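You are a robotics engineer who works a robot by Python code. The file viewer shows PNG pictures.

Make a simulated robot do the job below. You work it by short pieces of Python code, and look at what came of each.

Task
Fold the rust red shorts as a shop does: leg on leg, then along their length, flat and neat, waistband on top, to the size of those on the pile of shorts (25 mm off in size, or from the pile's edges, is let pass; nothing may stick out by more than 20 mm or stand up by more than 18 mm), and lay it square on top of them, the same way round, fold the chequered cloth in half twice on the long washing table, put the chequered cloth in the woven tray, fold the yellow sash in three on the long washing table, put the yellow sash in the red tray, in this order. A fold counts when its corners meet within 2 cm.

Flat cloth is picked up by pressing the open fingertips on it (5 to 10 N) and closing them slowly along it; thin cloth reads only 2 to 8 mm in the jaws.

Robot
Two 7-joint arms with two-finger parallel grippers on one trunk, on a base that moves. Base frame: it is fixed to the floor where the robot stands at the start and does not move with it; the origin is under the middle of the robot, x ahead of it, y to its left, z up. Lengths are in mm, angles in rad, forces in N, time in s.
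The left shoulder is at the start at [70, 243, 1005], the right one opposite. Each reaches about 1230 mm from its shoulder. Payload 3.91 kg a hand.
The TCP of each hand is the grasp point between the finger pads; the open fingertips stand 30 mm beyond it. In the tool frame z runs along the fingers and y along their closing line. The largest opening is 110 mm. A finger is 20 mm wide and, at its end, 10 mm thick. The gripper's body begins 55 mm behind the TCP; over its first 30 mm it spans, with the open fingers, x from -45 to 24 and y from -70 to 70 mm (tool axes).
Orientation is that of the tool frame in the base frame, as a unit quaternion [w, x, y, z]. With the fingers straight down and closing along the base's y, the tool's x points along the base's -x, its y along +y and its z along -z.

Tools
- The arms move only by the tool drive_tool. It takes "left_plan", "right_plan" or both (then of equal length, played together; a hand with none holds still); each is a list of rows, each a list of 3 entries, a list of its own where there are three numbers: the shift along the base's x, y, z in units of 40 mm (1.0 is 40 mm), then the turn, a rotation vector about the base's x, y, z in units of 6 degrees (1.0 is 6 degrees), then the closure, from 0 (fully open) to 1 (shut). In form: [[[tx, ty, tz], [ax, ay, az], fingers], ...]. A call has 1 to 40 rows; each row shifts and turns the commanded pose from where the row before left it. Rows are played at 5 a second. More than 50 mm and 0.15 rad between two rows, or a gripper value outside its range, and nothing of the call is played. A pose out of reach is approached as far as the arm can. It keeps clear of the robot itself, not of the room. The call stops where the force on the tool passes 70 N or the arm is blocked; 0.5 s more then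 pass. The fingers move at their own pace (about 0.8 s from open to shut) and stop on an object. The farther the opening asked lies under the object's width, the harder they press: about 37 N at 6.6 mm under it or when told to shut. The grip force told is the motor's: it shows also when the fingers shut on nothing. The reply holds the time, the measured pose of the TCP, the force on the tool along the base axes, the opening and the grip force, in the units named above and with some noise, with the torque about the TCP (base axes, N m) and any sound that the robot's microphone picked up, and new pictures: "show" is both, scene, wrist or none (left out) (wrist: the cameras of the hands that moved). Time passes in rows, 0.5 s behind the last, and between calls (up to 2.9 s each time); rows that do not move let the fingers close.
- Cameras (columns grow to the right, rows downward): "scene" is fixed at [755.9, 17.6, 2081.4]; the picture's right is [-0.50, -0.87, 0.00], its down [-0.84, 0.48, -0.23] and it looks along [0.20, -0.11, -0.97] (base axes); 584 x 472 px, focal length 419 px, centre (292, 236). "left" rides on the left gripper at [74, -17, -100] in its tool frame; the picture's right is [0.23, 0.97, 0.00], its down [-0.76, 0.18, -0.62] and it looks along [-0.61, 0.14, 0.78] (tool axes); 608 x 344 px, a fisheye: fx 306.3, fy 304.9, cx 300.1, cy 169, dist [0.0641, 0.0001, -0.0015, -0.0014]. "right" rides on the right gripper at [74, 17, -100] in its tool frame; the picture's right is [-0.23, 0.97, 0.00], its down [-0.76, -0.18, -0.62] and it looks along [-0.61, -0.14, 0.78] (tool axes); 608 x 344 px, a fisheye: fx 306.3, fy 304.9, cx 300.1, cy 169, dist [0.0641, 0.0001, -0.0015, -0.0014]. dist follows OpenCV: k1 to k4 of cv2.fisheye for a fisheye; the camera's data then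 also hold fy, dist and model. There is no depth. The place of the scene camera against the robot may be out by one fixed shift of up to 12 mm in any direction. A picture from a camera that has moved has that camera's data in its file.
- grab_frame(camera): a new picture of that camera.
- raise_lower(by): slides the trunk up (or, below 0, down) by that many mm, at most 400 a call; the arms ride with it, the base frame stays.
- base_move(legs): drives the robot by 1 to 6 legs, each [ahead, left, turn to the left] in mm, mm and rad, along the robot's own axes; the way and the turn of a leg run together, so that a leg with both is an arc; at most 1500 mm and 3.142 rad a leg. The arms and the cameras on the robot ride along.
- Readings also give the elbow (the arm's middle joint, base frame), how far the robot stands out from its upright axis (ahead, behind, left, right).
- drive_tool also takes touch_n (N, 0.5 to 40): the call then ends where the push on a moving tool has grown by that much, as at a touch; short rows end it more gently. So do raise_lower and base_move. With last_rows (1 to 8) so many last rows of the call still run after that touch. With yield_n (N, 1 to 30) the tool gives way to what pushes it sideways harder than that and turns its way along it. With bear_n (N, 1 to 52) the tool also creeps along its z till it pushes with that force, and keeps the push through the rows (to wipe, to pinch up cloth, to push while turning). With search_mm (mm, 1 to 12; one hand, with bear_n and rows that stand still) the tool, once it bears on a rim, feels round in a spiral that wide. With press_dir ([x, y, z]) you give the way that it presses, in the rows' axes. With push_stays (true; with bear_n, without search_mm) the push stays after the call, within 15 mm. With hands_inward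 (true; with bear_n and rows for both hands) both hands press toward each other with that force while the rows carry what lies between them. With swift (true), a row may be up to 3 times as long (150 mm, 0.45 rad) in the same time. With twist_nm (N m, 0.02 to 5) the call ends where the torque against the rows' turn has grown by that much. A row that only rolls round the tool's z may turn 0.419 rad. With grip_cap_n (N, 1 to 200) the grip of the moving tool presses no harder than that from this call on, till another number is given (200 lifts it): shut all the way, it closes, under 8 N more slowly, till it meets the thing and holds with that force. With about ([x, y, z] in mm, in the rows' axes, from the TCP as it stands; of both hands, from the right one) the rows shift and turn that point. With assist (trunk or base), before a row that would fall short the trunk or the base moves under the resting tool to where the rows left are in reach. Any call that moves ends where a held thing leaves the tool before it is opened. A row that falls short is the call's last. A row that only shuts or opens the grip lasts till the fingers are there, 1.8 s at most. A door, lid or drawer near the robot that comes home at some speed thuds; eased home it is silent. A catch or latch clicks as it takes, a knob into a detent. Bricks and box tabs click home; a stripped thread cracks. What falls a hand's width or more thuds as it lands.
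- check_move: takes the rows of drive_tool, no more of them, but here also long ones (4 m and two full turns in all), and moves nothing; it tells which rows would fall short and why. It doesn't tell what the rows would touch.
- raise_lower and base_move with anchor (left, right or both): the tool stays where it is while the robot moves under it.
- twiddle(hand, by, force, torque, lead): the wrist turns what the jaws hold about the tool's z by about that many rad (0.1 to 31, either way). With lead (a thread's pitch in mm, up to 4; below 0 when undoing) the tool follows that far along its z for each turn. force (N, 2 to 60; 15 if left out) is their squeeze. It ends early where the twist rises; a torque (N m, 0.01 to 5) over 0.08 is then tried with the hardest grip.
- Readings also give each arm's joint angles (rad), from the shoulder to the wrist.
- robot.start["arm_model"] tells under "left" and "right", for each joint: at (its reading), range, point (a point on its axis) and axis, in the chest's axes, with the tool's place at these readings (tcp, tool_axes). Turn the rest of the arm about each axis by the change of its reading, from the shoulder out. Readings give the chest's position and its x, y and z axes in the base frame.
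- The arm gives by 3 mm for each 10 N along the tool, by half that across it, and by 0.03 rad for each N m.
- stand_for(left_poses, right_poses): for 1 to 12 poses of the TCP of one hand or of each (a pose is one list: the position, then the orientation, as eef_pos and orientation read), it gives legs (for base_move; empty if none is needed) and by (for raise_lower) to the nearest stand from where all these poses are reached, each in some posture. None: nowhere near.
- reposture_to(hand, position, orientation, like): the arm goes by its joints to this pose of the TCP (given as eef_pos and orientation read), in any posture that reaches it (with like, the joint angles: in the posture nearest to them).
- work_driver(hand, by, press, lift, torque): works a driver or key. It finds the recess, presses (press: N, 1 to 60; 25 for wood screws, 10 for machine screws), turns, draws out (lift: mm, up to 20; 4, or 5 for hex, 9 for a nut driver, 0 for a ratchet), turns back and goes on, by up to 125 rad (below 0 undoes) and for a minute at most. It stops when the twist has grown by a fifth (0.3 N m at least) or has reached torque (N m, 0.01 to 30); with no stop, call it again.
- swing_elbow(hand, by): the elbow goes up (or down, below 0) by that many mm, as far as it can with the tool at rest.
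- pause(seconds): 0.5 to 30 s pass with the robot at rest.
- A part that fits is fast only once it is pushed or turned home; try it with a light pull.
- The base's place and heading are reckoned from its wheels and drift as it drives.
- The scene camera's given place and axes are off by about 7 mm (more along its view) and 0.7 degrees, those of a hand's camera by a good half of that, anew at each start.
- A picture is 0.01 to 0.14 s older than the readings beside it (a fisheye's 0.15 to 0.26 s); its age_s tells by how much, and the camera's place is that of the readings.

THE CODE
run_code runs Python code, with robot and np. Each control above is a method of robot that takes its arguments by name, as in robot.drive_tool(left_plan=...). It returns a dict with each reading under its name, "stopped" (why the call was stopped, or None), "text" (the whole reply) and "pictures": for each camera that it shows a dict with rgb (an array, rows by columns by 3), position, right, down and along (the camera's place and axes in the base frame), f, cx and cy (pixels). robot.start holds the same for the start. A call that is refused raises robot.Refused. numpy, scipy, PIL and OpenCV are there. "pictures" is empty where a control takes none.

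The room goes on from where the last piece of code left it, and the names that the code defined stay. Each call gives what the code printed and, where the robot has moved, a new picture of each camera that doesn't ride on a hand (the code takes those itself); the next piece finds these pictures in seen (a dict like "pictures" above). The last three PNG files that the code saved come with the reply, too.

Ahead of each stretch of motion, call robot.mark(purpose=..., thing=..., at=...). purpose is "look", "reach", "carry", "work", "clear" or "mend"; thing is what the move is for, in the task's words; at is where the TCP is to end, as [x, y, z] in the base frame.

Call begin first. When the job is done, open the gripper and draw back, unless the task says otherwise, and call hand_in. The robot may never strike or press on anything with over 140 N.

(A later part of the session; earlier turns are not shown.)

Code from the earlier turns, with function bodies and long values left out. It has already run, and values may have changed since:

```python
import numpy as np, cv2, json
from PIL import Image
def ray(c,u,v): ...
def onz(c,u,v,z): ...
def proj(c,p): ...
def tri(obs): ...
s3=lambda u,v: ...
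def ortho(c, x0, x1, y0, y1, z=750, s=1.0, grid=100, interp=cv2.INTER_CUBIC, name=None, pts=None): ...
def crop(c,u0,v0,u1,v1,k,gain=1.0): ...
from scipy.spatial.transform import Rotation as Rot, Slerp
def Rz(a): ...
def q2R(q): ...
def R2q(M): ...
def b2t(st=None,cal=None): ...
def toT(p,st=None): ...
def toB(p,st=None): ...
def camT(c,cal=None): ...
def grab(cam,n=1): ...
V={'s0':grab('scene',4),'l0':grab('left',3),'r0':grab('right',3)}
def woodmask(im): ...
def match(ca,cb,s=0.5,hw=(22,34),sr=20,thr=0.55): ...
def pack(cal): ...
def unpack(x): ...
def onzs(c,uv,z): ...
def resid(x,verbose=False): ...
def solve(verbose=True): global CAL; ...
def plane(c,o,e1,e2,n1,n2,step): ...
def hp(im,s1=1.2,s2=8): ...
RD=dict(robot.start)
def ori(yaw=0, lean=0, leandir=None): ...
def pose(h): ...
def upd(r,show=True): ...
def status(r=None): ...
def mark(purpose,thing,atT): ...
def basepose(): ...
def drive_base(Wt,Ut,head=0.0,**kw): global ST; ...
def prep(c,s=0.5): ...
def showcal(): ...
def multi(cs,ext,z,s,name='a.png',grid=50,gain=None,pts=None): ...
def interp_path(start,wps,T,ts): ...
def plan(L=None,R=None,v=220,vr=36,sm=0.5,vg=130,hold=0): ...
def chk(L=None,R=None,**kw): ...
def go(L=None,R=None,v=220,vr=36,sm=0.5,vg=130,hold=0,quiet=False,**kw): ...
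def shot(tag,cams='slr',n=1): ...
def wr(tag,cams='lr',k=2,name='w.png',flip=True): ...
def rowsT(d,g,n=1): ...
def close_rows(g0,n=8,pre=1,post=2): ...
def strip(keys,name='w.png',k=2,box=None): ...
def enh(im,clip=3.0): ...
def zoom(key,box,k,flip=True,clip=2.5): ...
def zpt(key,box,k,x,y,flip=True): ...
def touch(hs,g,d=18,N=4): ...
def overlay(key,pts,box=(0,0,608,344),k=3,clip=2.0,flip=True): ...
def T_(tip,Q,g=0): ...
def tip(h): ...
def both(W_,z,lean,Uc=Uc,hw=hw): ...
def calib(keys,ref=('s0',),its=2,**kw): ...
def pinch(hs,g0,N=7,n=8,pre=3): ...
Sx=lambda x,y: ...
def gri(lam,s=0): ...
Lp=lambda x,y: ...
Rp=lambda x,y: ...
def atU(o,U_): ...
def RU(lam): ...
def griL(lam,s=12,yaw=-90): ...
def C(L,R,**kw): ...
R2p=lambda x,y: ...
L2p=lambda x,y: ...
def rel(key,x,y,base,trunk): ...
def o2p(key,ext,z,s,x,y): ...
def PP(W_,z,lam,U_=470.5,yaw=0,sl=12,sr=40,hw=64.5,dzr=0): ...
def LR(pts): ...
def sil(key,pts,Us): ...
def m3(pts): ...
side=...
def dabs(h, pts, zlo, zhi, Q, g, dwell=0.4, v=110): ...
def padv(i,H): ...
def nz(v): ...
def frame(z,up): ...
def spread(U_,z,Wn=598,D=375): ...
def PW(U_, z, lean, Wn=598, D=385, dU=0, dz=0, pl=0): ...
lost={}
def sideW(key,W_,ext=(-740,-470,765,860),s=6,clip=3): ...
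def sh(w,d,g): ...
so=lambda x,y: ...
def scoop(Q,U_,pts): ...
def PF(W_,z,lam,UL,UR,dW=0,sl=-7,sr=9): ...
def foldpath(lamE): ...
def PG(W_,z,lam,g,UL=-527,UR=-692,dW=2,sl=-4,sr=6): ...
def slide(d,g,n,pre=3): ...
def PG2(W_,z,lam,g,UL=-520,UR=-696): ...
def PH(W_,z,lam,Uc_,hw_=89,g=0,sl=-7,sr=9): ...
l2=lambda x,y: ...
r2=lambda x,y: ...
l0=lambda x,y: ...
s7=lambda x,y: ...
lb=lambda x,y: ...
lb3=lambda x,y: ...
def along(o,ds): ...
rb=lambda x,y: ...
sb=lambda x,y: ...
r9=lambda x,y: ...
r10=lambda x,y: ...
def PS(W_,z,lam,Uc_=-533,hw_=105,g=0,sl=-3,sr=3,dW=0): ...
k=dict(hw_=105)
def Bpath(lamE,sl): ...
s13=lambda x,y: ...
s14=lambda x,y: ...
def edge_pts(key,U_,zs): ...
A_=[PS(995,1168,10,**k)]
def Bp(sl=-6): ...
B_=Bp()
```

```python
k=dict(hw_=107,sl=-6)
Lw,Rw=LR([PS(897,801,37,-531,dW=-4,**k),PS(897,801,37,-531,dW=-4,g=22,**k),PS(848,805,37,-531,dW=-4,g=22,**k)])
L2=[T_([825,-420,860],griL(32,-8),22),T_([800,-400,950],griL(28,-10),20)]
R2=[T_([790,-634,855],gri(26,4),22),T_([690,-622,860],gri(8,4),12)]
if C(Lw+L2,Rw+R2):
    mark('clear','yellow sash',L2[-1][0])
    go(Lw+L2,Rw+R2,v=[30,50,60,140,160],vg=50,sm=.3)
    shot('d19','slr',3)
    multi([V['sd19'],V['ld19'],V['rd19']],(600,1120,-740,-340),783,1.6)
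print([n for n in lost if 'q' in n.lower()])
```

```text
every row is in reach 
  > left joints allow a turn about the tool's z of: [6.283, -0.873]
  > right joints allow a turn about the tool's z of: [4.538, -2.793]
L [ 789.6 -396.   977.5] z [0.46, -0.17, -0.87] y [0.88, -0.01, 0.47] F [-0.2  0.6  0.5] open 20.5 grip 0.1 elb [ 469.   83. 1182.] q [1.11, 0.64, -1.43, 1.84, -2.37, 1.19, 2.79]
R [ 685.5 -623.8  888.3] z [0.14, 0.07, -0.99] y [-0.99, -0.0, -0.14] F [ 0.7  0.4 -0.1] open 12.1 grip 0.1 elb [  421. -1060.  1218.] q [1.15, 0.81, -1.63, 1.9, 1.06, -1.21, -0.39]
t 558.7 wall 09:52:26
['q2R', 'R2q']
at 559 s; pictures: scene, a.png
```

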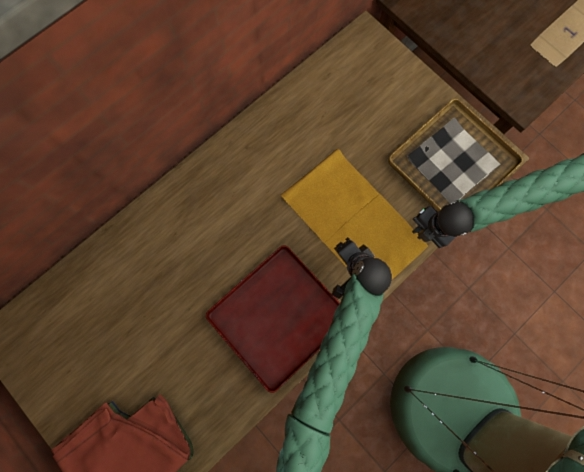

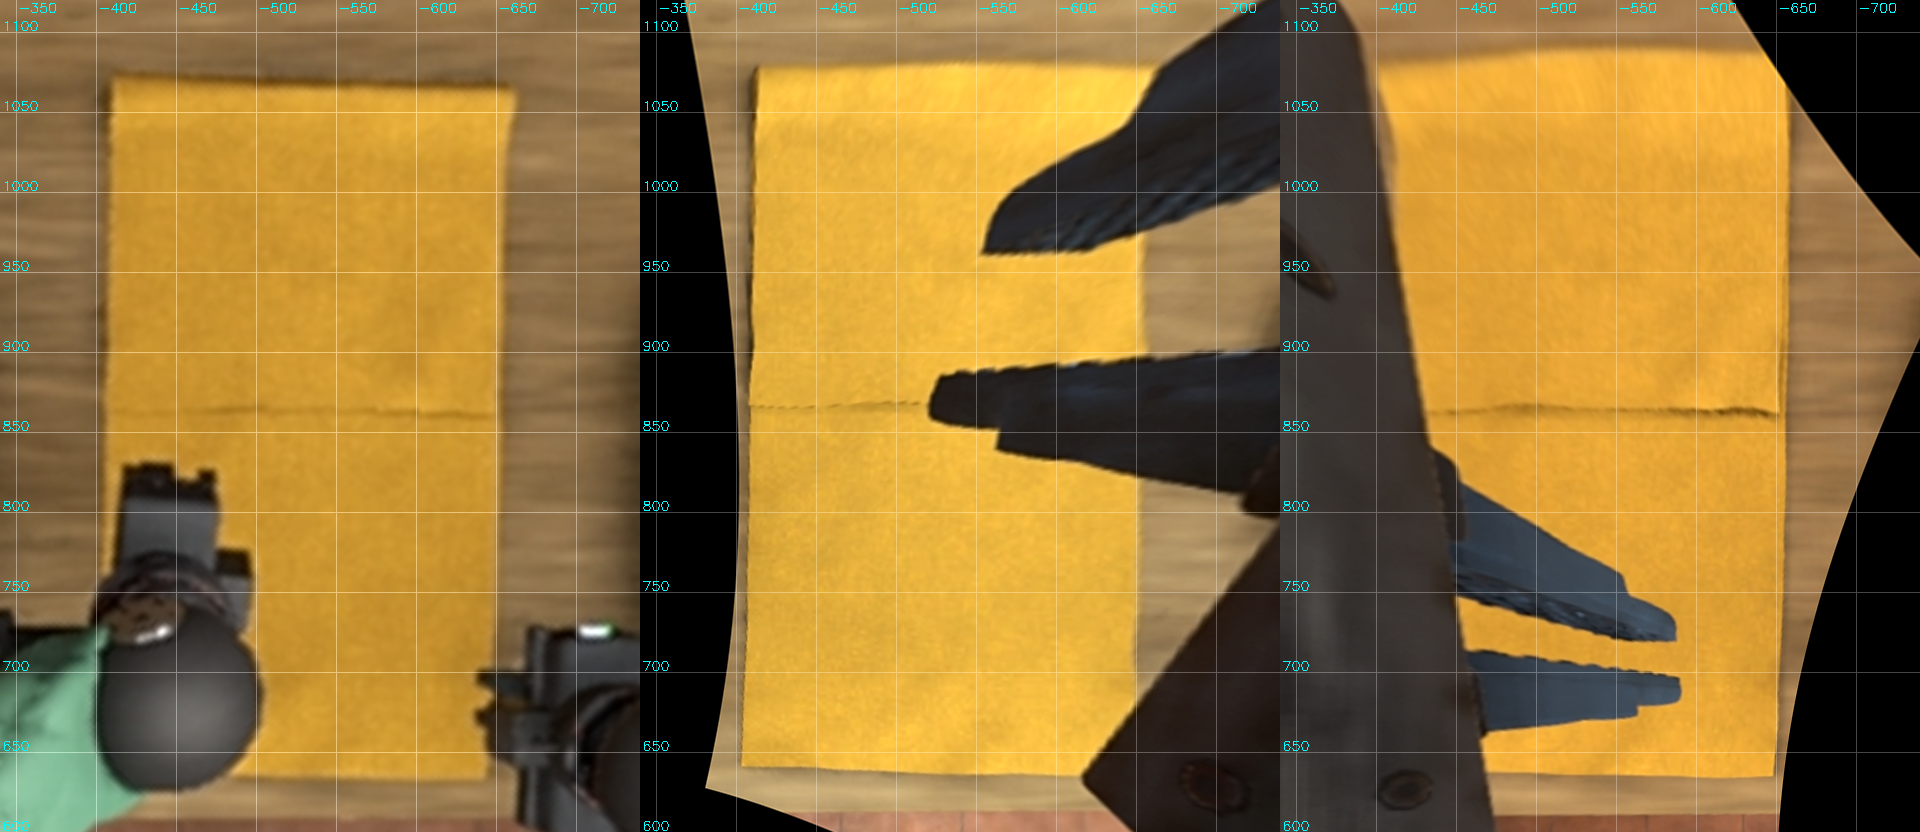

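```python
status()
```

```text
L [ 789.6 -396.   977.5] z [0.46, -0.17, -0.87] y [0.88, -0.01, 0.47] F [-0.2  0.6  0.5] open 20.5 grip 0.1 elb [ 469.   83. 1182.] q [1.11, 0.64, -1.43, 1.84, -2.37, 1.19, 2.79]
R [ 685.5 -623.8  888.3] z [0.14, 0.07, -0.99] y [-0.99, -0.0, -0.14] F [ 0.7  0.4 -0.1] open 12.1 grip 0.1 elb [  421. -1060.  1218.] q [1.15, 0.81, -1.63, 1.9, 1.06, -1.21, -0.39]
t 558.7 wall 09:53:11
at 559 s; pictures: none, as the robot has not moved
```

```python
shot('e0','slr',3)
multi([V['se0']],(520,1200,-1100,120),781,1.0,name='a.png')
wr('e0')
multi([V['se0'],V['le0'],V['re0']],(560,1150,-760,-300),781,1.3,name='b.png')
```

```text
at 559 s; pictures: a.png, w.png, b.png
```

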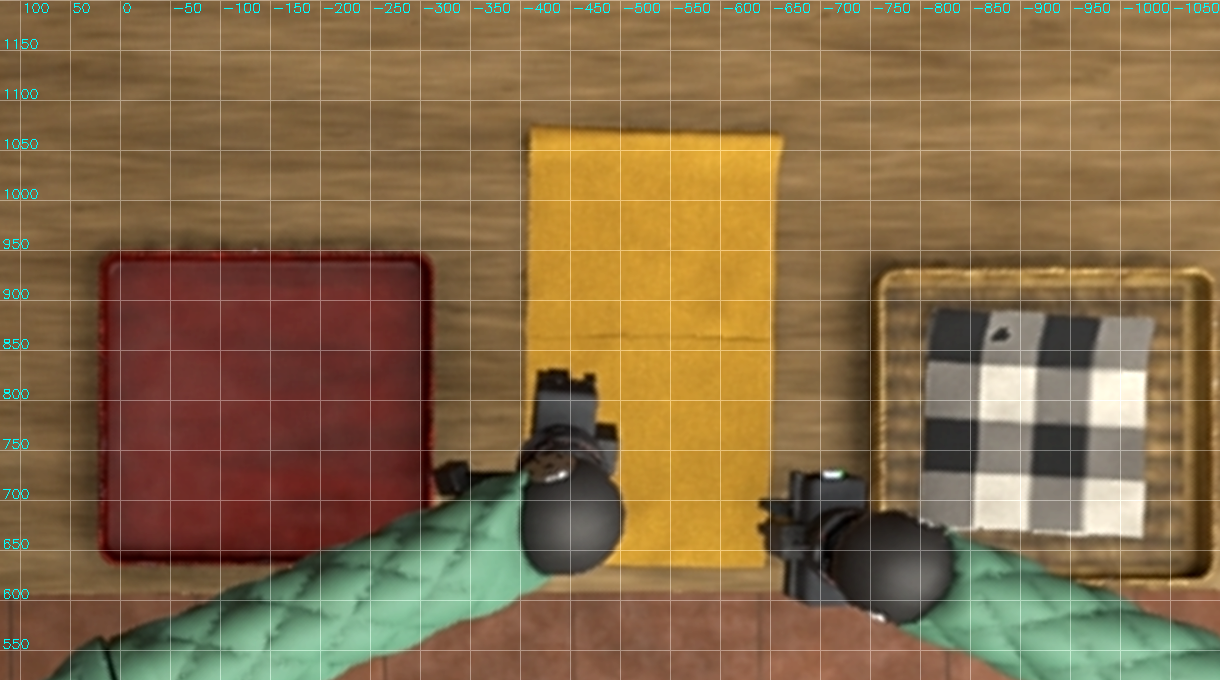

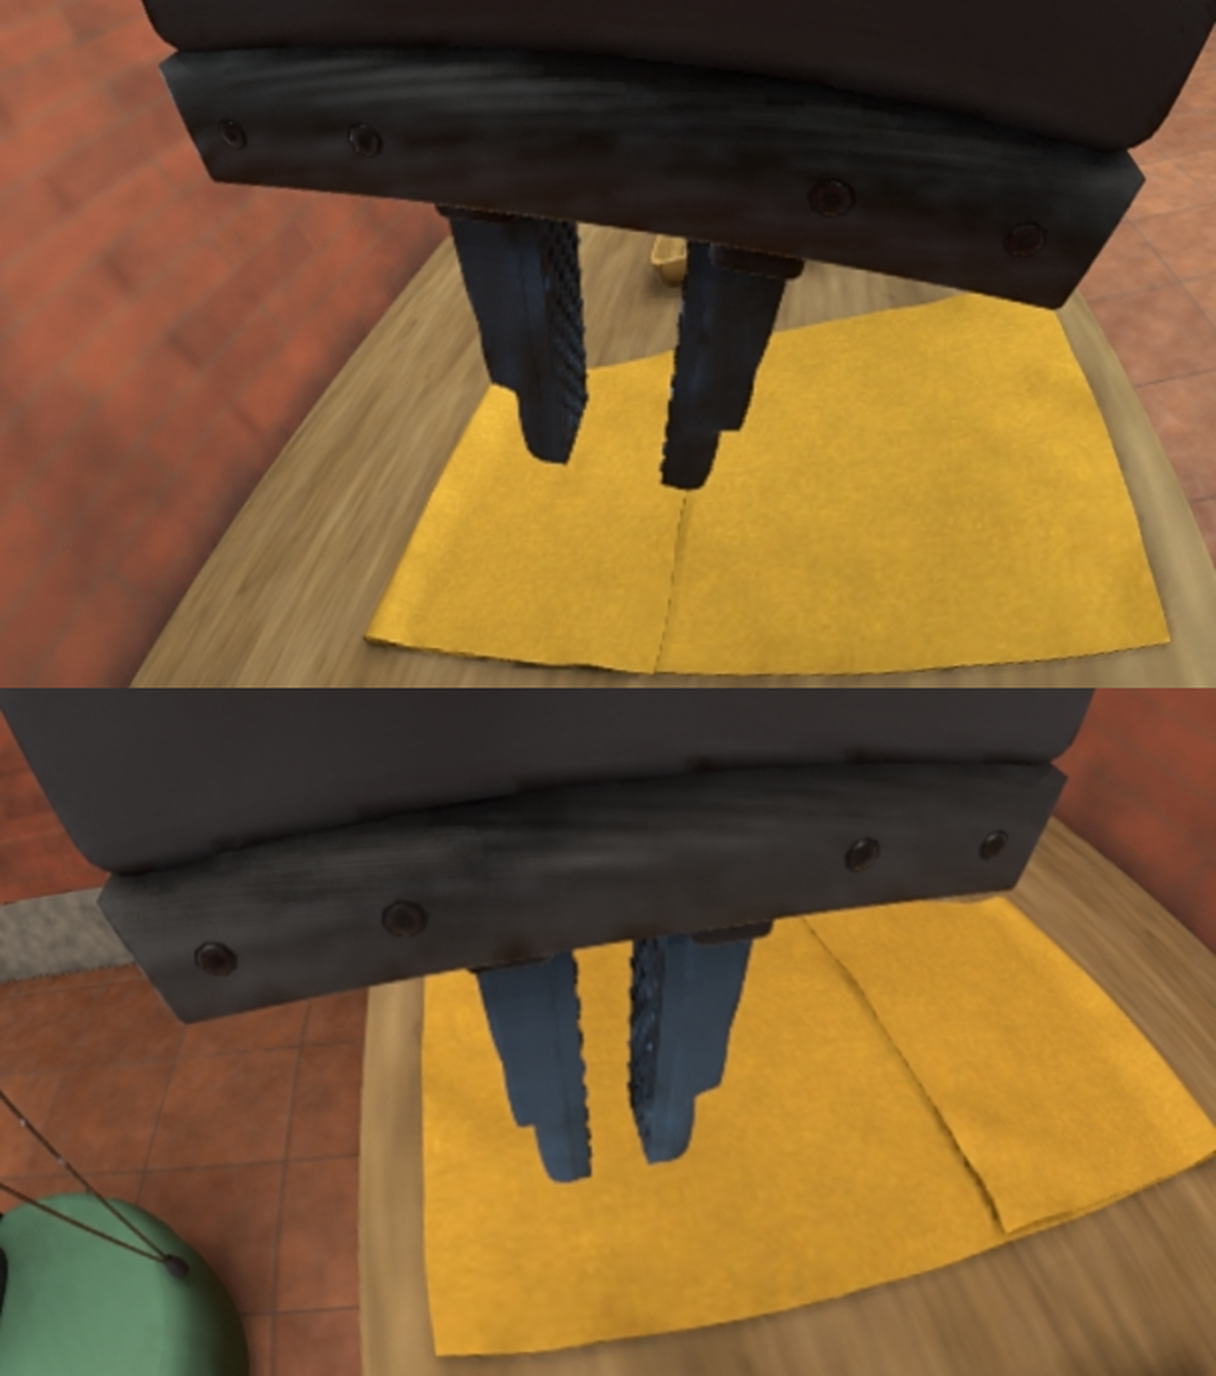

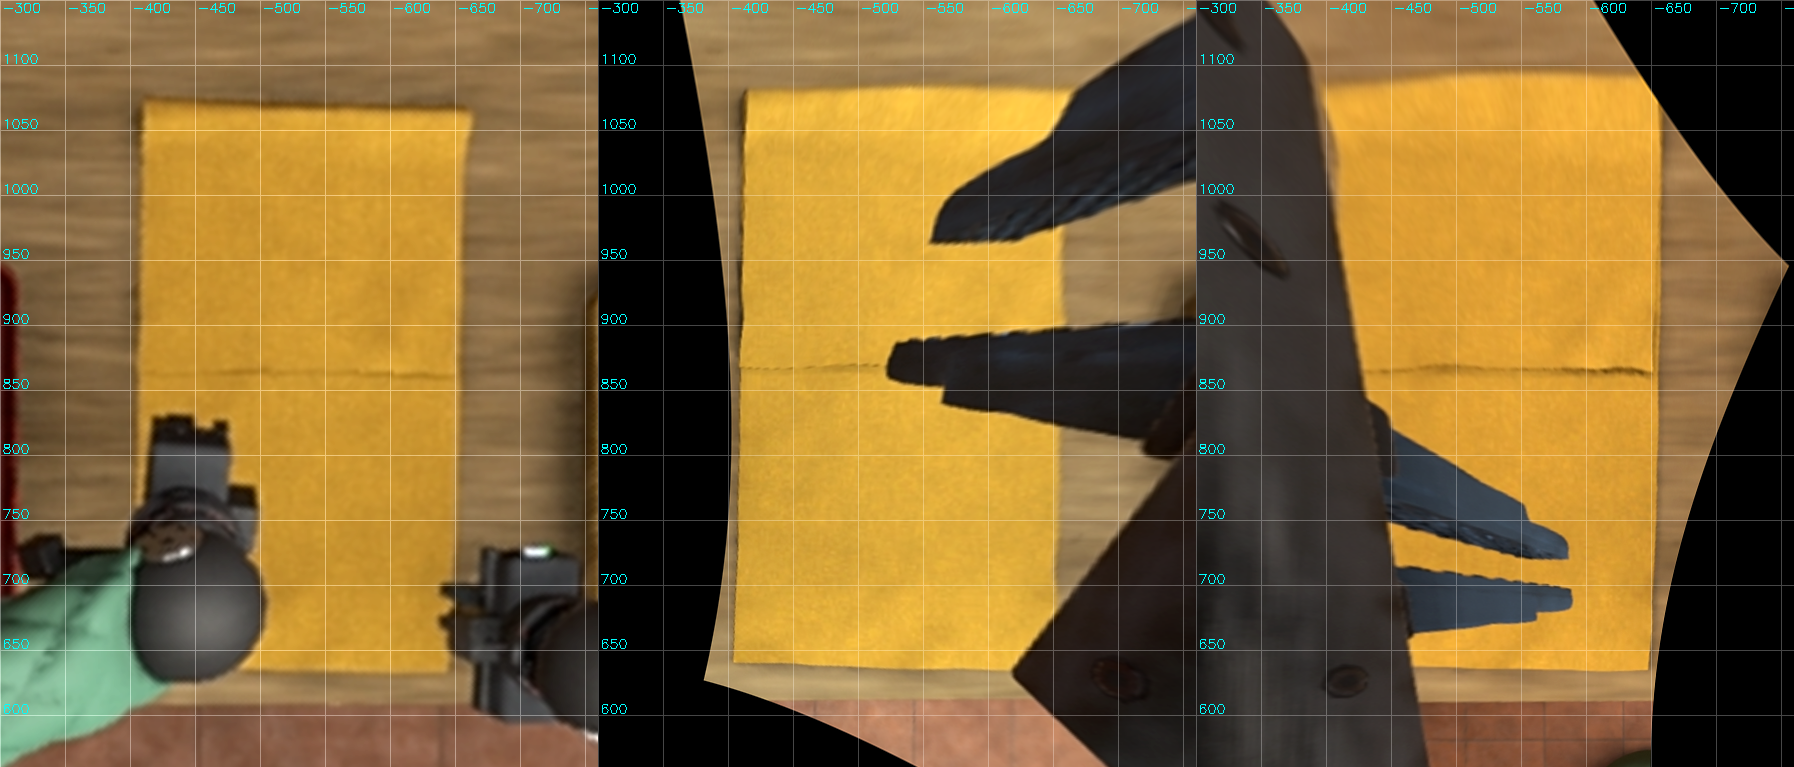

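```python
print([ (j['range']) for j in robot.start['arm_model']['left']['joints']] if 'joints' in robot.start['arm_model']['left'] else robot.start['arm_model']['left'])
QL=griL(68,-7);QR=gri(68,9)
pth=[(603,752,50),(604,772,42),(605,792,34),(617,792,26),(618,792,0)]
pts=[PS(672,830,5,-524,100,12),PS(672,782,5,-524,100,12),PS(622,782,5,-524,100,12),PS(600,830,20,-524,105,30),PS(555,790,55,-524,107,50)]
L,R=LR(pts)
L+=scoop(QL,-417,pth);R+=scoop(QR,-631,pth)
print(C(L,R))
pts2=[PS(560,830,60,-524,107,0,-7,9),PS(430,880,50,-524,107,0,-7,9),PS(500,960,20,-524,107),PS(640,930,-20,-524,107),PS(780,805,-42,-524,107)]
L2,R2=LR(pts2)
print(C(L+L2,R+R2))
```

```text
{'at': [1.5516, 0.88191, -1.08909, 1.8949, 1.70972, -2.01219, 1.04022], 'range': [[-1.15192, 2.96706], [-0.40143, 2.56563], [-2.56563, 2.56563], [0.03491, 2.51327], [-2.86234, 2.86234], [-2.00713, 2.00713], [-3.00197, 3.00197]], 'point': [[61.1, 156.4, 1.2], [61.1, 243.0, 1.2], [164.2, 368.3, 0.0], [430.4, 639.6, 14.3], [532.9, 535.5, 89.0], [685.8, 270.9, 236.6], [686.7, 270.9, 181.6]], 'axis': [[0.0, -1.0, 0.0005], [0.0103, 0.0005, 0.9999], [-0.6357, -0.7719, 0.007], [0.3484, -0.2949, -0.8897], [-0.4505, 0.7797, -0.4349], [-0.8623, -0.5062, -0.0143], [-0.0167, 0.0001, 0.9999]], 'slides': [False, False, False, False, False, False, False], 'tcp': [689.0, 270.8, 46.6], 'tool_axes': [[-0.9999, -0.0003, -0.0167], [-0.0003, 1.0, -0.0001], [0.0167, -0.0001, -0.9999]]}
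    left hand would fall short: row 12, 13, 14, 15, 16, 17 (row 12: joint 5, 7 at its end (1 is at the shoulder); short by 14.0 mm and 0.105 rad; another posture of the arm reaches the last pose [ 561.6 -416.5  833.9]
False
    left hand would fall short: row 12, 13, 14, 15, 16, 17, 37, 38, 39 (row 12: joint 5, 7 at its end (1 is at the shoulder); short by 17.0 mm and 0.122 rad; another posture of the arm reaches the last pose [ 559.7 -416.4  832.4]
False
at 559 s; pictures: scene
```

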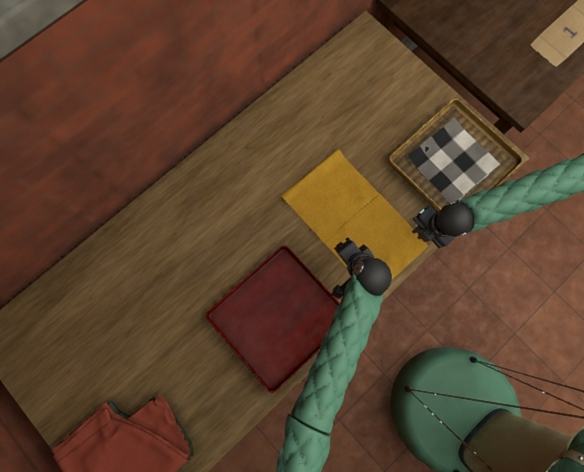

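```python
def fk_(h,q):
    am=robot.start['arm_model'][h]; Rm=np.eye(3); tt=np.zeros(3); pts_=[]
    for i in range(7):
        p=np.array(am['point'][i]); a=np.array(am['axis'][i]); a=a/np.linalg.norm(a)
        pts_.append(Rm@p+tt)
        Ri=Rot.from_rotvec(a*(q[i]-am['at'][i])).as_matrix()
        tt=Rm@(p-Ri@p)+tt; Rm=Rm@Ri
    return Rm@np.array(am['tcp'])+tt, Rm@np.array(am['tool_axes']).T, pts_
print([k for k in RD if 'chest' in k], [RD[k] for k in RD if 'chest' in k])
```

```text
['chest position', 'chest axes'] [[101.3, -444.8, 1378.9], [[0.9737, 0.2277, -0.0098], [-0.2277, 0.9737, 0.0007], [0.0097, 0.0016, 1.0]]]
at 559 s; pictures: none, as the robot has not moved
```

```python
def fkT_(h,q):
    p,Q,P=fk_(h,q); A=np.array(RD['chest axes']).T; c=np.array(RD['chest position']); M,t=b2t()
    return M@(A@p+c)+t, M@A@Q, [M@(A@x+c)+t for x in P]
q0=np.array(RD['left_joint angles']); p,Q,P=fkT_('left',q0); print(p,pose('left')[0],Q[:,2],Q[:,1])
from scipy.optimize import least_squares
def ik_(h,pT,QT,like):
    def f(q):
        p,Q,_=fkT_(h,q); return np.r_[(p-pT),300*Rot.from_matrix(Q@QT.T).as_rotvec(),2*(q-like)]
    return least_squares(f,like).x
tg=T_([675,-420,880],griL(5,-3))
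q1=ik_('left',tg[0],tg[1],np.array([1.1,0.64,-1.5,1.9,0.9,-1.2,-0.2])); print(np.round(q1,2).tolist())
pr,Qr,Pr=fkT_('right',np.array(RD['right_joint angles'])); print('right wrist',Pr[5].round(0),Pr[6].round(0),pr.round(0))
for s in np.linspace(0,1,11):
    p,Q,P=fkT_('left',q0+(q1-q0)*s); print(round(s,1),p.round(0),(p+30*Q[:,2]).round(0),P[5].round(0))
```

```text
[ 783.6 -396.2  983.7] [ 789.6 -396.   977.5] [ 0.5 -0.2 -0.9] [ 0.9 -0.   0.5]
[1.12, 0.59, -1.55, 1.85, 1.07, -1.38, -0.27]
right wrist [ 653. -636. 1081.] [ 661. -632. 1027.] [ 681. -623.  893.]
0.0 [ 784. -396.  984.] [ 798. -401.  958.] [ 695. -364. 1149.]
0.1 [ 739. -463.  986.] [ 746. -478.  961.] [ 692. -369. 1144.]
0.2 [ 707. -518. 1016.] [ 710. -540.  997.] [ 688. -373. 1139.]
0.3 [ 700. -553. 1060.] [ 703. -580. 1049.] [ 684. -378. 1133.]
0.4 [ 719. -566. 1098.] [ 725. -595. 1093.] [ 680. -383. 1128.]
0.5 [ 755. -560. 1113.] [ 767. -587. 1111.] [ 676. -387. 1123.]
0.6 [ 790. -539. 1096.] [ 809. -562. 1092.] [ 672. -392. 1119.]
0.7 [ 807. -509. 1051.] [ 829. -527. 1041.] [ 668. -396. 1114.]
0.8 [ 793. -477.  992.] [ 814. -489.  974.] [ 664. -400. 1109.]
0.9 [ 745. -447.  939.] [ 759. -453.  913.] [ 660. -404. 1104.]
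1.0 [ 672. -418.  910.] [ 675. -420.  880.] [ 656. -408. 1099.]
at 559 s; pictures: none, as the robot has not moved
```

```python
tg=T_([680,-395,875],griL(5,-12))
q1=ik_('left',tg[0],tg[1],np.array([1.1,0.64,-1.5,1.9,0.9,-1.2,-0.2])); print(np.round(q1,2).tolist())
dm=min(np.linalg.norm((lambda a:a[0]+30*a[1][:,2])(fkT_('left',q0+(q1-q0)*s))-Pr[5]) for s in np.linspace(0,1,21)); print('min dist',dm)
M,t=b2t()
mark('reach','yellow sash',tg[0])
try:
    r=robot.reposture_to(hand='left',position=toB(tg[0]).tolist(),orientation=list(map(float,R2q(M.T@tg[1]))),like=q1.tolist()); upd(r)
except robot.Refused as e: print('refused',e)
```

```text
[1.07, 0.68, -1.51, 1.87, 1.12, -1.22, -0.37]
min dist 88.8172066949627
L [ 677.4 -388.1  904.1] z [0.09, -0.2, -0.97] y [1.0, -0.0, 0.09] F [-0.  -0.1  1.1] open 20.5 grip 0.1 elb [ 445.  103. 1168.] q [1.06, 0.69, -1.5, 1.89, 1.1, -1.23, -0.36]
R [ 685.4 -623.7  888.4] z [0.14, 0.07, -0.99] y [-0.99, -0.0, -0.14] F [0.6 0.1 0.4] open 12.1 grip 0.1 elb [  424. -1060.  1220.] q [1.16, 0.81, -1.63, 1.9, 1.06, -1.21, -0.39]
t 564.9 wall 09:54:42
at 565 s; pictures: scene
```

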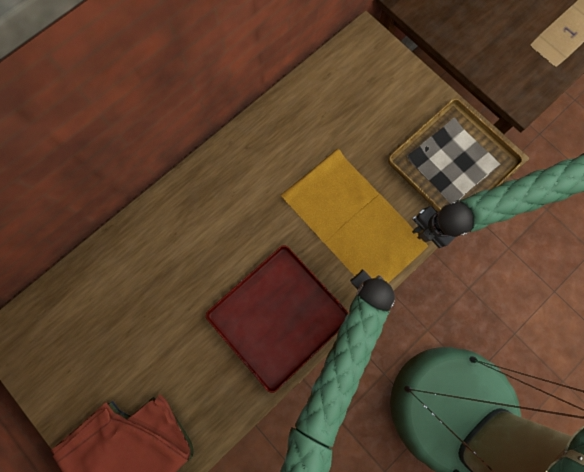

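```python
mark('reach','yellow sash',[680,-432,815])
L=[T_([682,-432,800],griL(3,-3),12),T_([682,-432,785],griL(3,-3),12)]
R=[T_([676,-618,800],gri(3,3),12),T_([676,-618,785],gri(3,3),12)]
r=go(L,R,v=[130,50])
mark('work','yellow sash',[630,-432,812])
r=robot.drive_tool(left_plan=slide([-53,0,0],12,7,pre=4),right_plan=slide([-47,0,0],12,7,pre=4),bear_n=3.5); upd(r)
shot('e1','slr',2)
multi([V['se1'],V['le1'],V['re1']],(540,1150,-760,-300),781,1.3,name='b.png')
wr('e1')
```

```text
> left joints allow a turn about the tool's z of: [2.793, -4.189]
  > right joints allow a turn about the tool's z of: [4.538, -2.618]
L [ 680.5 -429.1  816.9] z [0.05, -0.06, -1.0] y [1.0, 0.0, 0.05] F [-0.1  0.5  0. ] open 12.1 grip 0.1 elb [ 474.   33. 1128.] q [1.02, 0.53, -1.57, 1.72, 1.02, -1.3, -0.32]
R [ 677.2 -621.5  814.7] z [0.05, 0.05, -1.0] y [-1.0, -0.0, -0.05] F [-1.7 -0.5  0.2] open 12.1 grip 0.0 elb [  429. -1041.  1187.] q [1.09, 0.76, -1.67, 1.8, 1.08, -1.18, -0.43]
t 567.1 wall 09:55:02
  > left joints allow a turn about the tool's z of: [2.967, -4.189]
  > right joints allow a turn about the tool's z of: [4.538, -2.793]
L [ 627.6 -429.5  812.5] z [0.05, -0.05, -1.0] y [1.0, 0.01, 0.05] F [1.3 0.7 3.5] open 12.1 grip 0.0 elb [ 457.   45. 1117.] q [0.99, 0.56, -1.58, 1.82, 0.96, -1.32, -0.24]
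R [ 629.7 -618.8  812.2] z [0.06, 0.05, -1.0] y [-1.0, -0.0, -0.06] F [ 1.1 -0.7  6.4] open 12.0 grip 0.0 elb [  410. -1054.  1178.] q [1.06, 0.79, -1.67, 1.89, 1.02, -1.19, -0.36]
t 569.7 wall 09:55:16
at 570 s; pictures: scene, b.png, w.png
```

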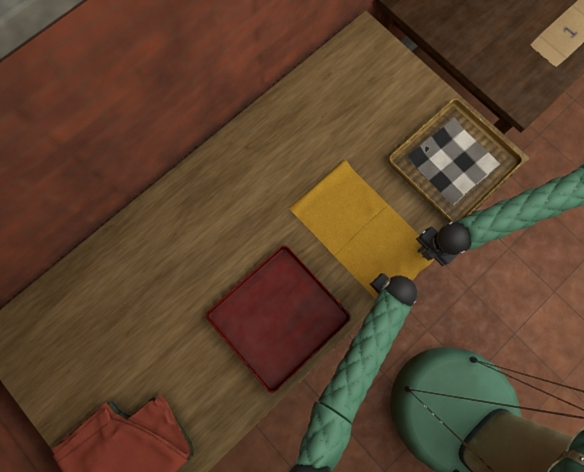

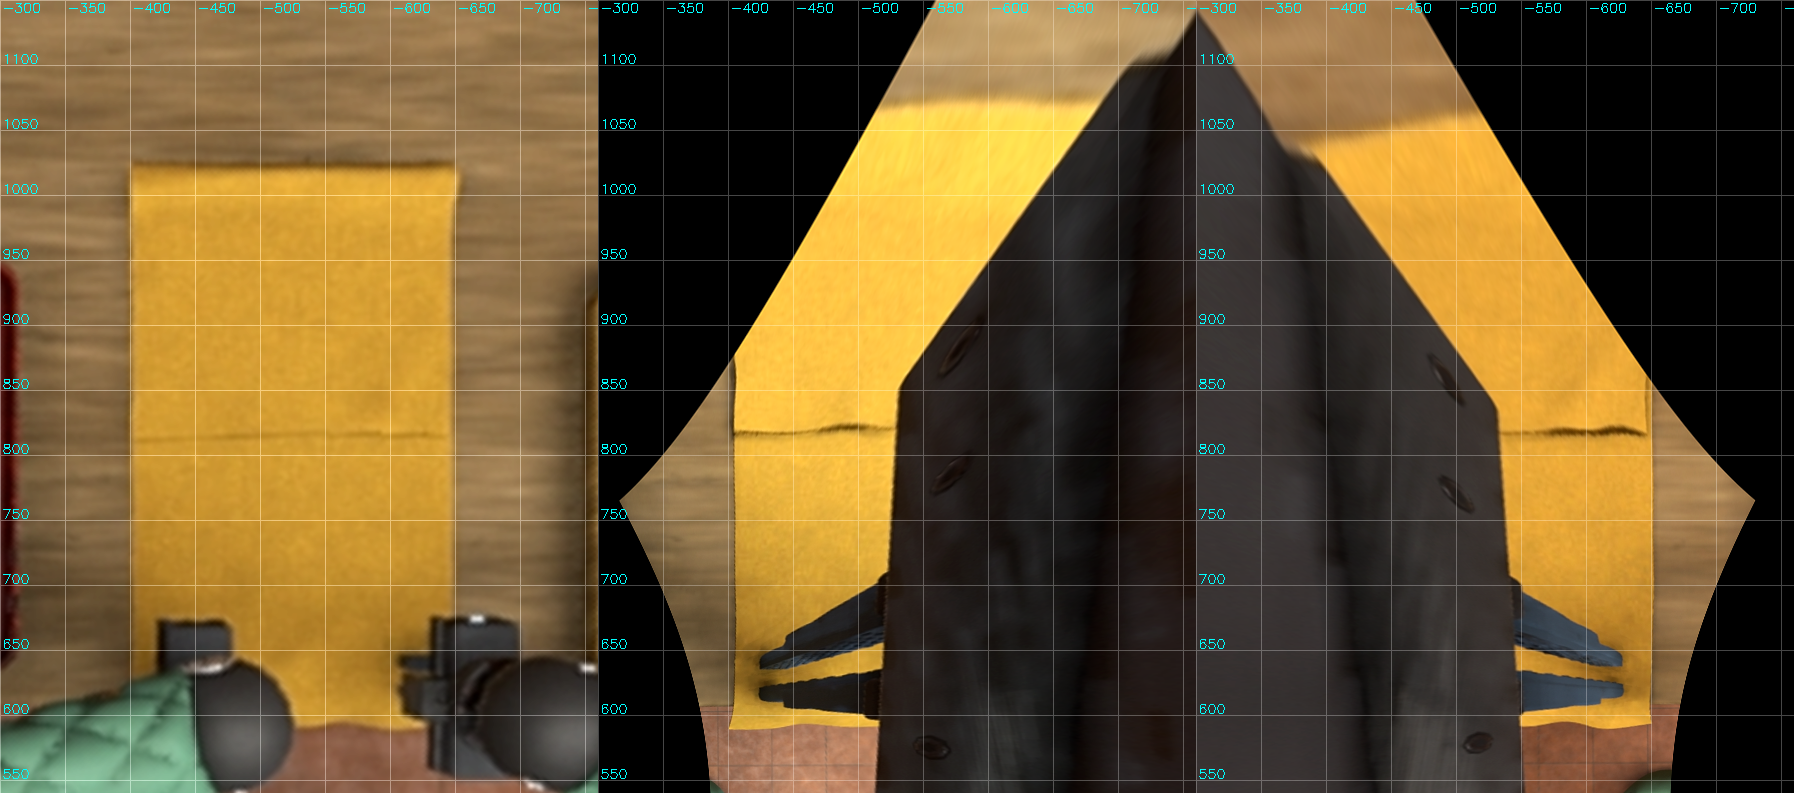

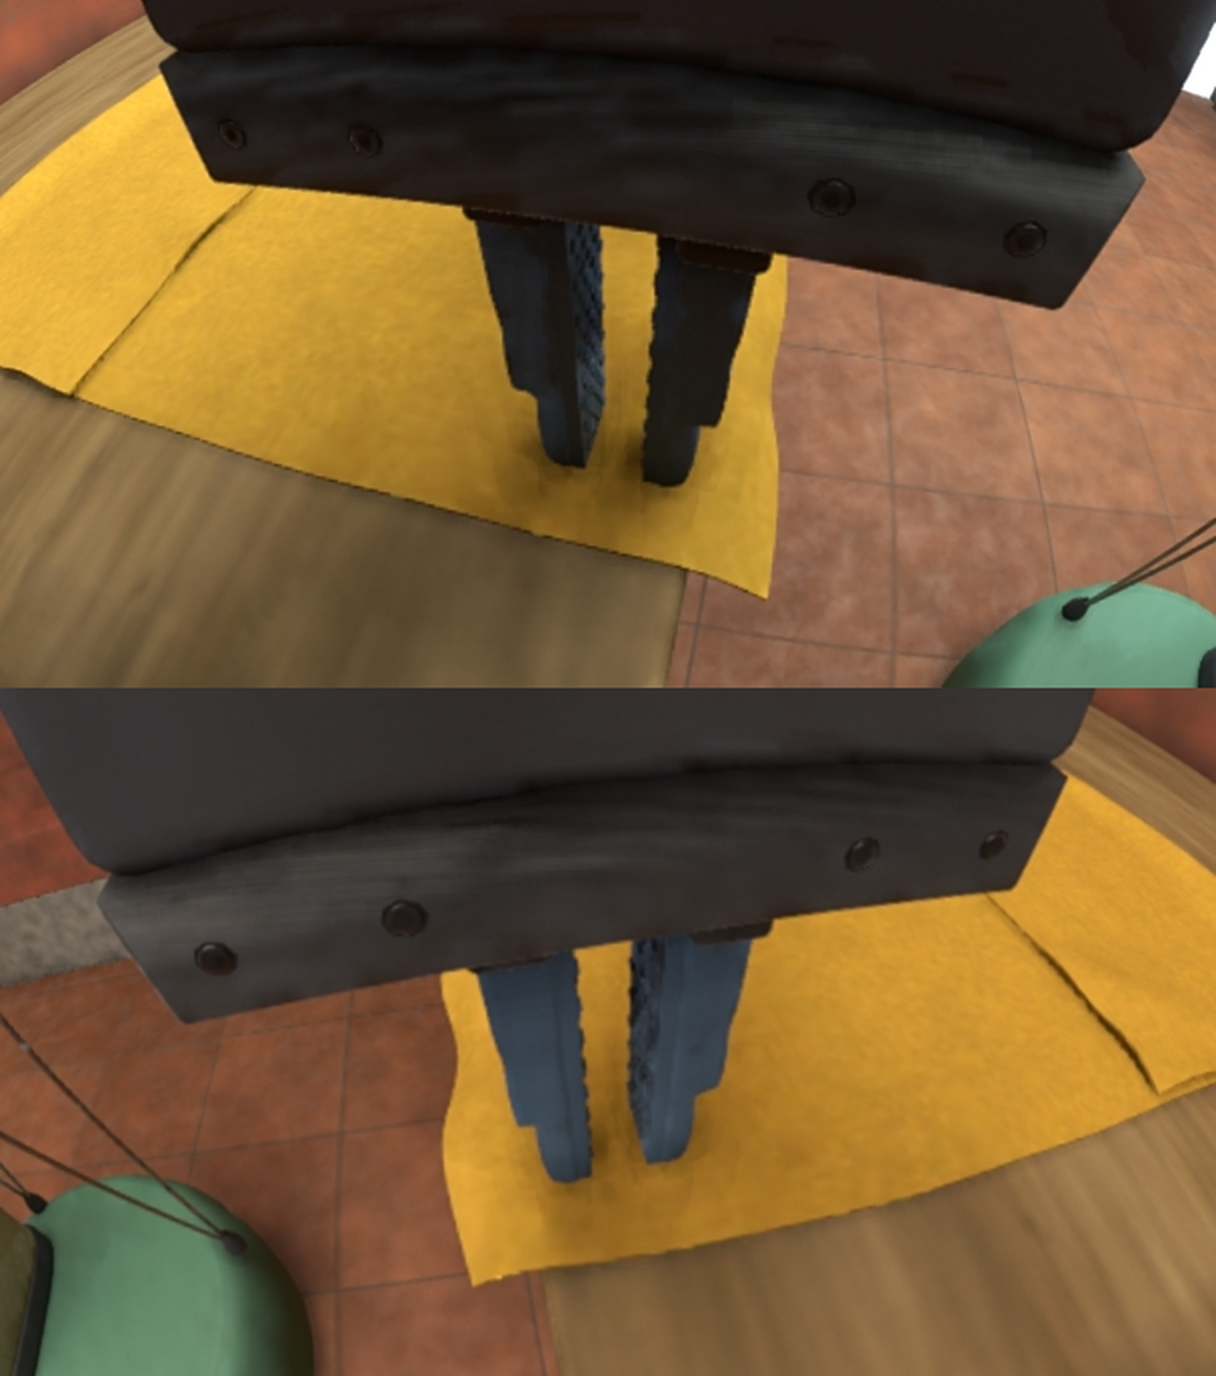

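```python
QL=griL(68,-7);QR=gri(68,9)
UL,UR=-418,-633
L=[T_([630,-430,800],griL(5,-3),14),T_([595,-424,815],griL(25,-5),30),T_([560,-420,795],griL(50,-6),48)]+scoop(QL,UL,[(575,752,50),(602,752,50)])
R=[T_([631,-618,800],gri(5,3),14),T_([595,-626,815],gri(25,6),30),T_([560,-631,795],gri(50,8),48)]+scoop(QR,UR,[(575,752,50),(602,752,50)])
print(C(L,R))
mark('reach','yellow sash',L[-1][0])
r=go(L,R,v=[90,150,150,150,70],vr=40)
shot('e2','lr',2); wr('e2')
```

```text
every row is in reach 
True
  > left joints allow a turn about the tool's z of: [3.84, -4.189]
  > right joints allow a turn about the tool's z of: [4.887, -3.84]
L [ 583.9 -416.4  785.1] z [0.92, -0.12, -0.37] y [0.38, -0.0, 0.93] F [-0.1 -1.3  1. ] open 50.0 grip 0.0 elb [ 375.   73. 1048.] q [0.77, 0.62, -1.8, 1.94, -0.58, -1.33, 0.3]
R [ 583.7 -639.6  784.6] z [0.92, 0.15, -0.37] y [-0.37, 0.01, -0.93] F [ 0.7  0.7 -0.1] open 50.0 grip 0.1 elb [  281. -1094.  1090.] q [0.67, 0.89, -1.67, 2.0, -0.7, -1.08, 0.36]
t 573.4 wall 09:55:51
at 573 s; pictures: scene, w.png
```

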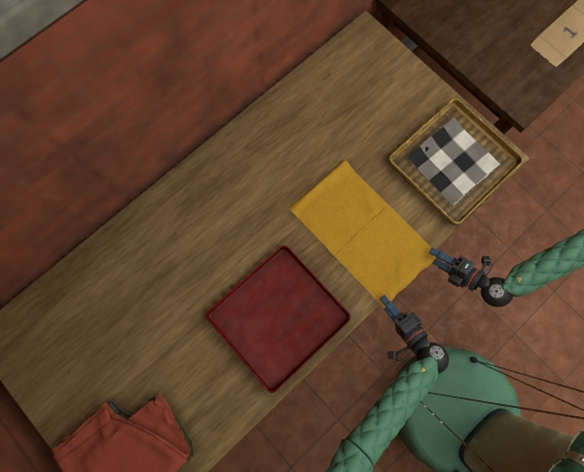

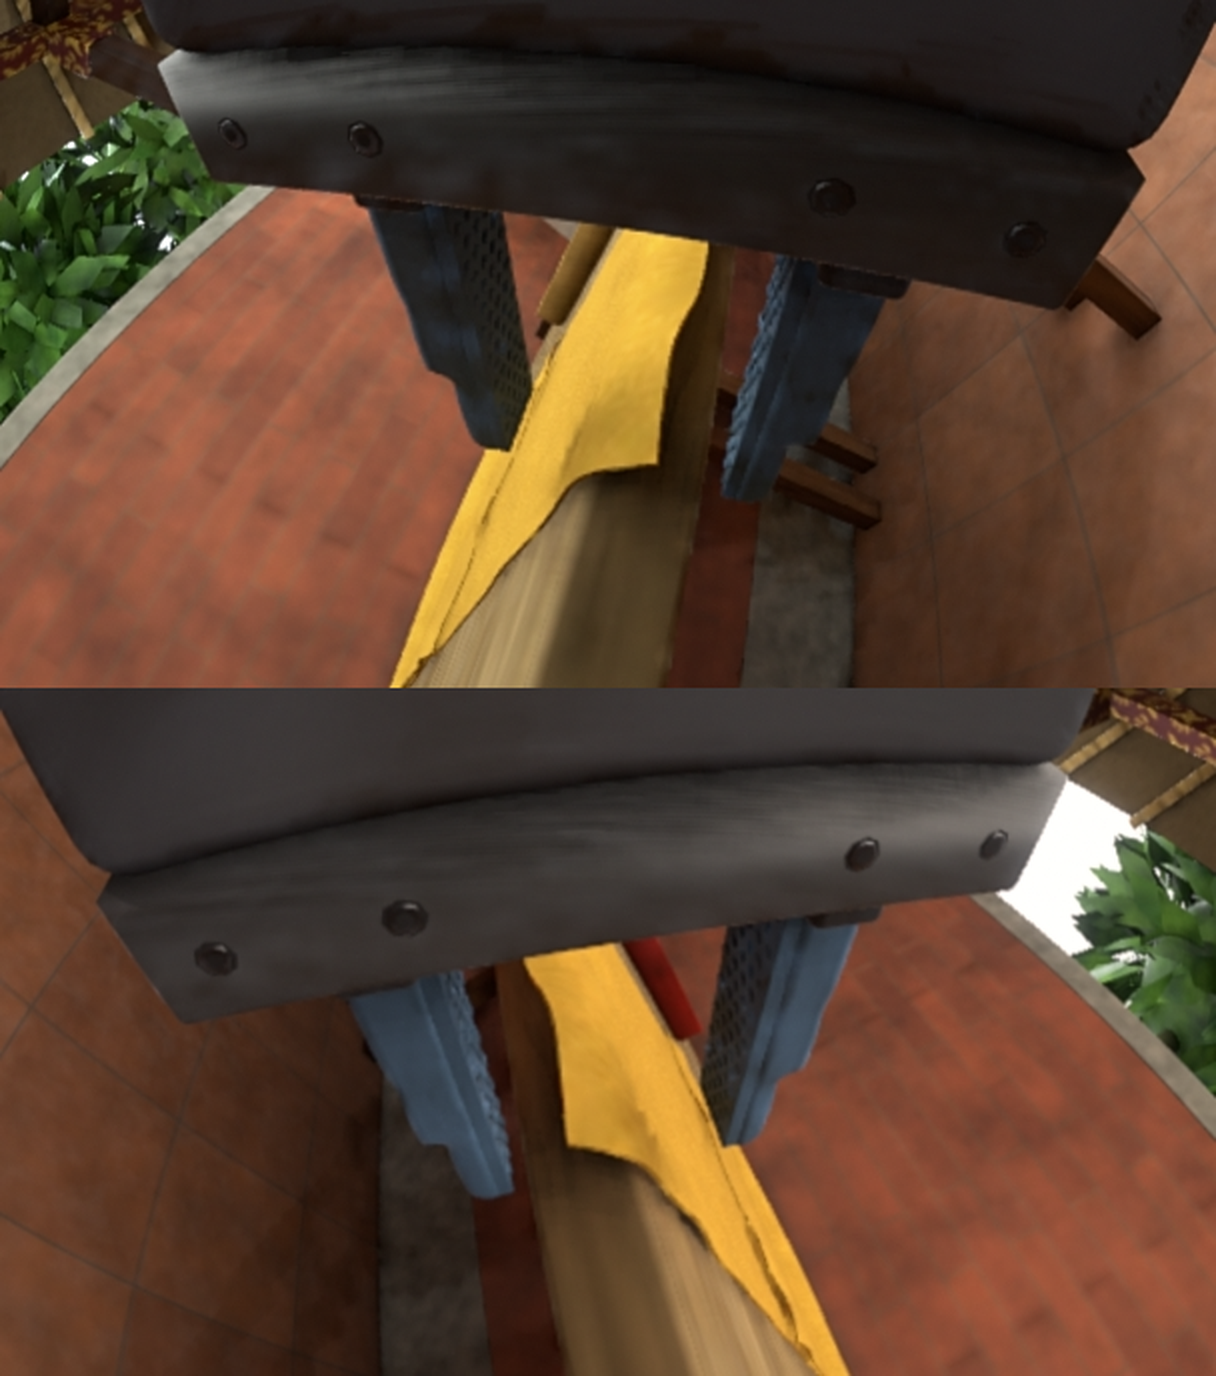

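```python
pth=[(603,772,42),(604,792,34),(616,792,26),(617,792,0)]
L=scoop(QL,UL,pth);R=scoop(QR,UR,pth)
mark('reach','yellow sash',L[-1][0])
r=go(L,R,v=45,vg=45,sm=0.3,hold=2)
shot('e3','slr',2); wr('e3')
multi([V['se3'],V['le3'],V['re3']],(540,1150,-760,-300),781,1.3,name='b.png')
```

```text
> left joints allow a turn about the tool's z of: [3.84, -4.189]
  > right joints allow a turn about the tool's z of: [4.887, -3.84]
L [ 587.7 -411.5  803.6] z [0.92, -0.12, -0.37] y [0.38, -0.0, 0.93] F [-0.4 -1.  -0.7] open 1.9 grip 37.2 elb [ 375.   79. 1052.] q [0.79, 0.63, -1.79, 1.97, -0.56, -1.33, 0.28]
R [ 590.8 -635.4  804.2] z [0.91, 0.16, -0.37] y [-0.38, 0.0, -0.93] F [-0.7 -0.4 -0.3] open 1.8 grip 37.1 elb [  284. -1102.  1094.] q [0.68, 0.91, -1.65, 2.03, -0.67, -1.06, 0.32]
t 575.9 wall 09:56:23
at 576 s; pictures: scene, w.png, b.png
```

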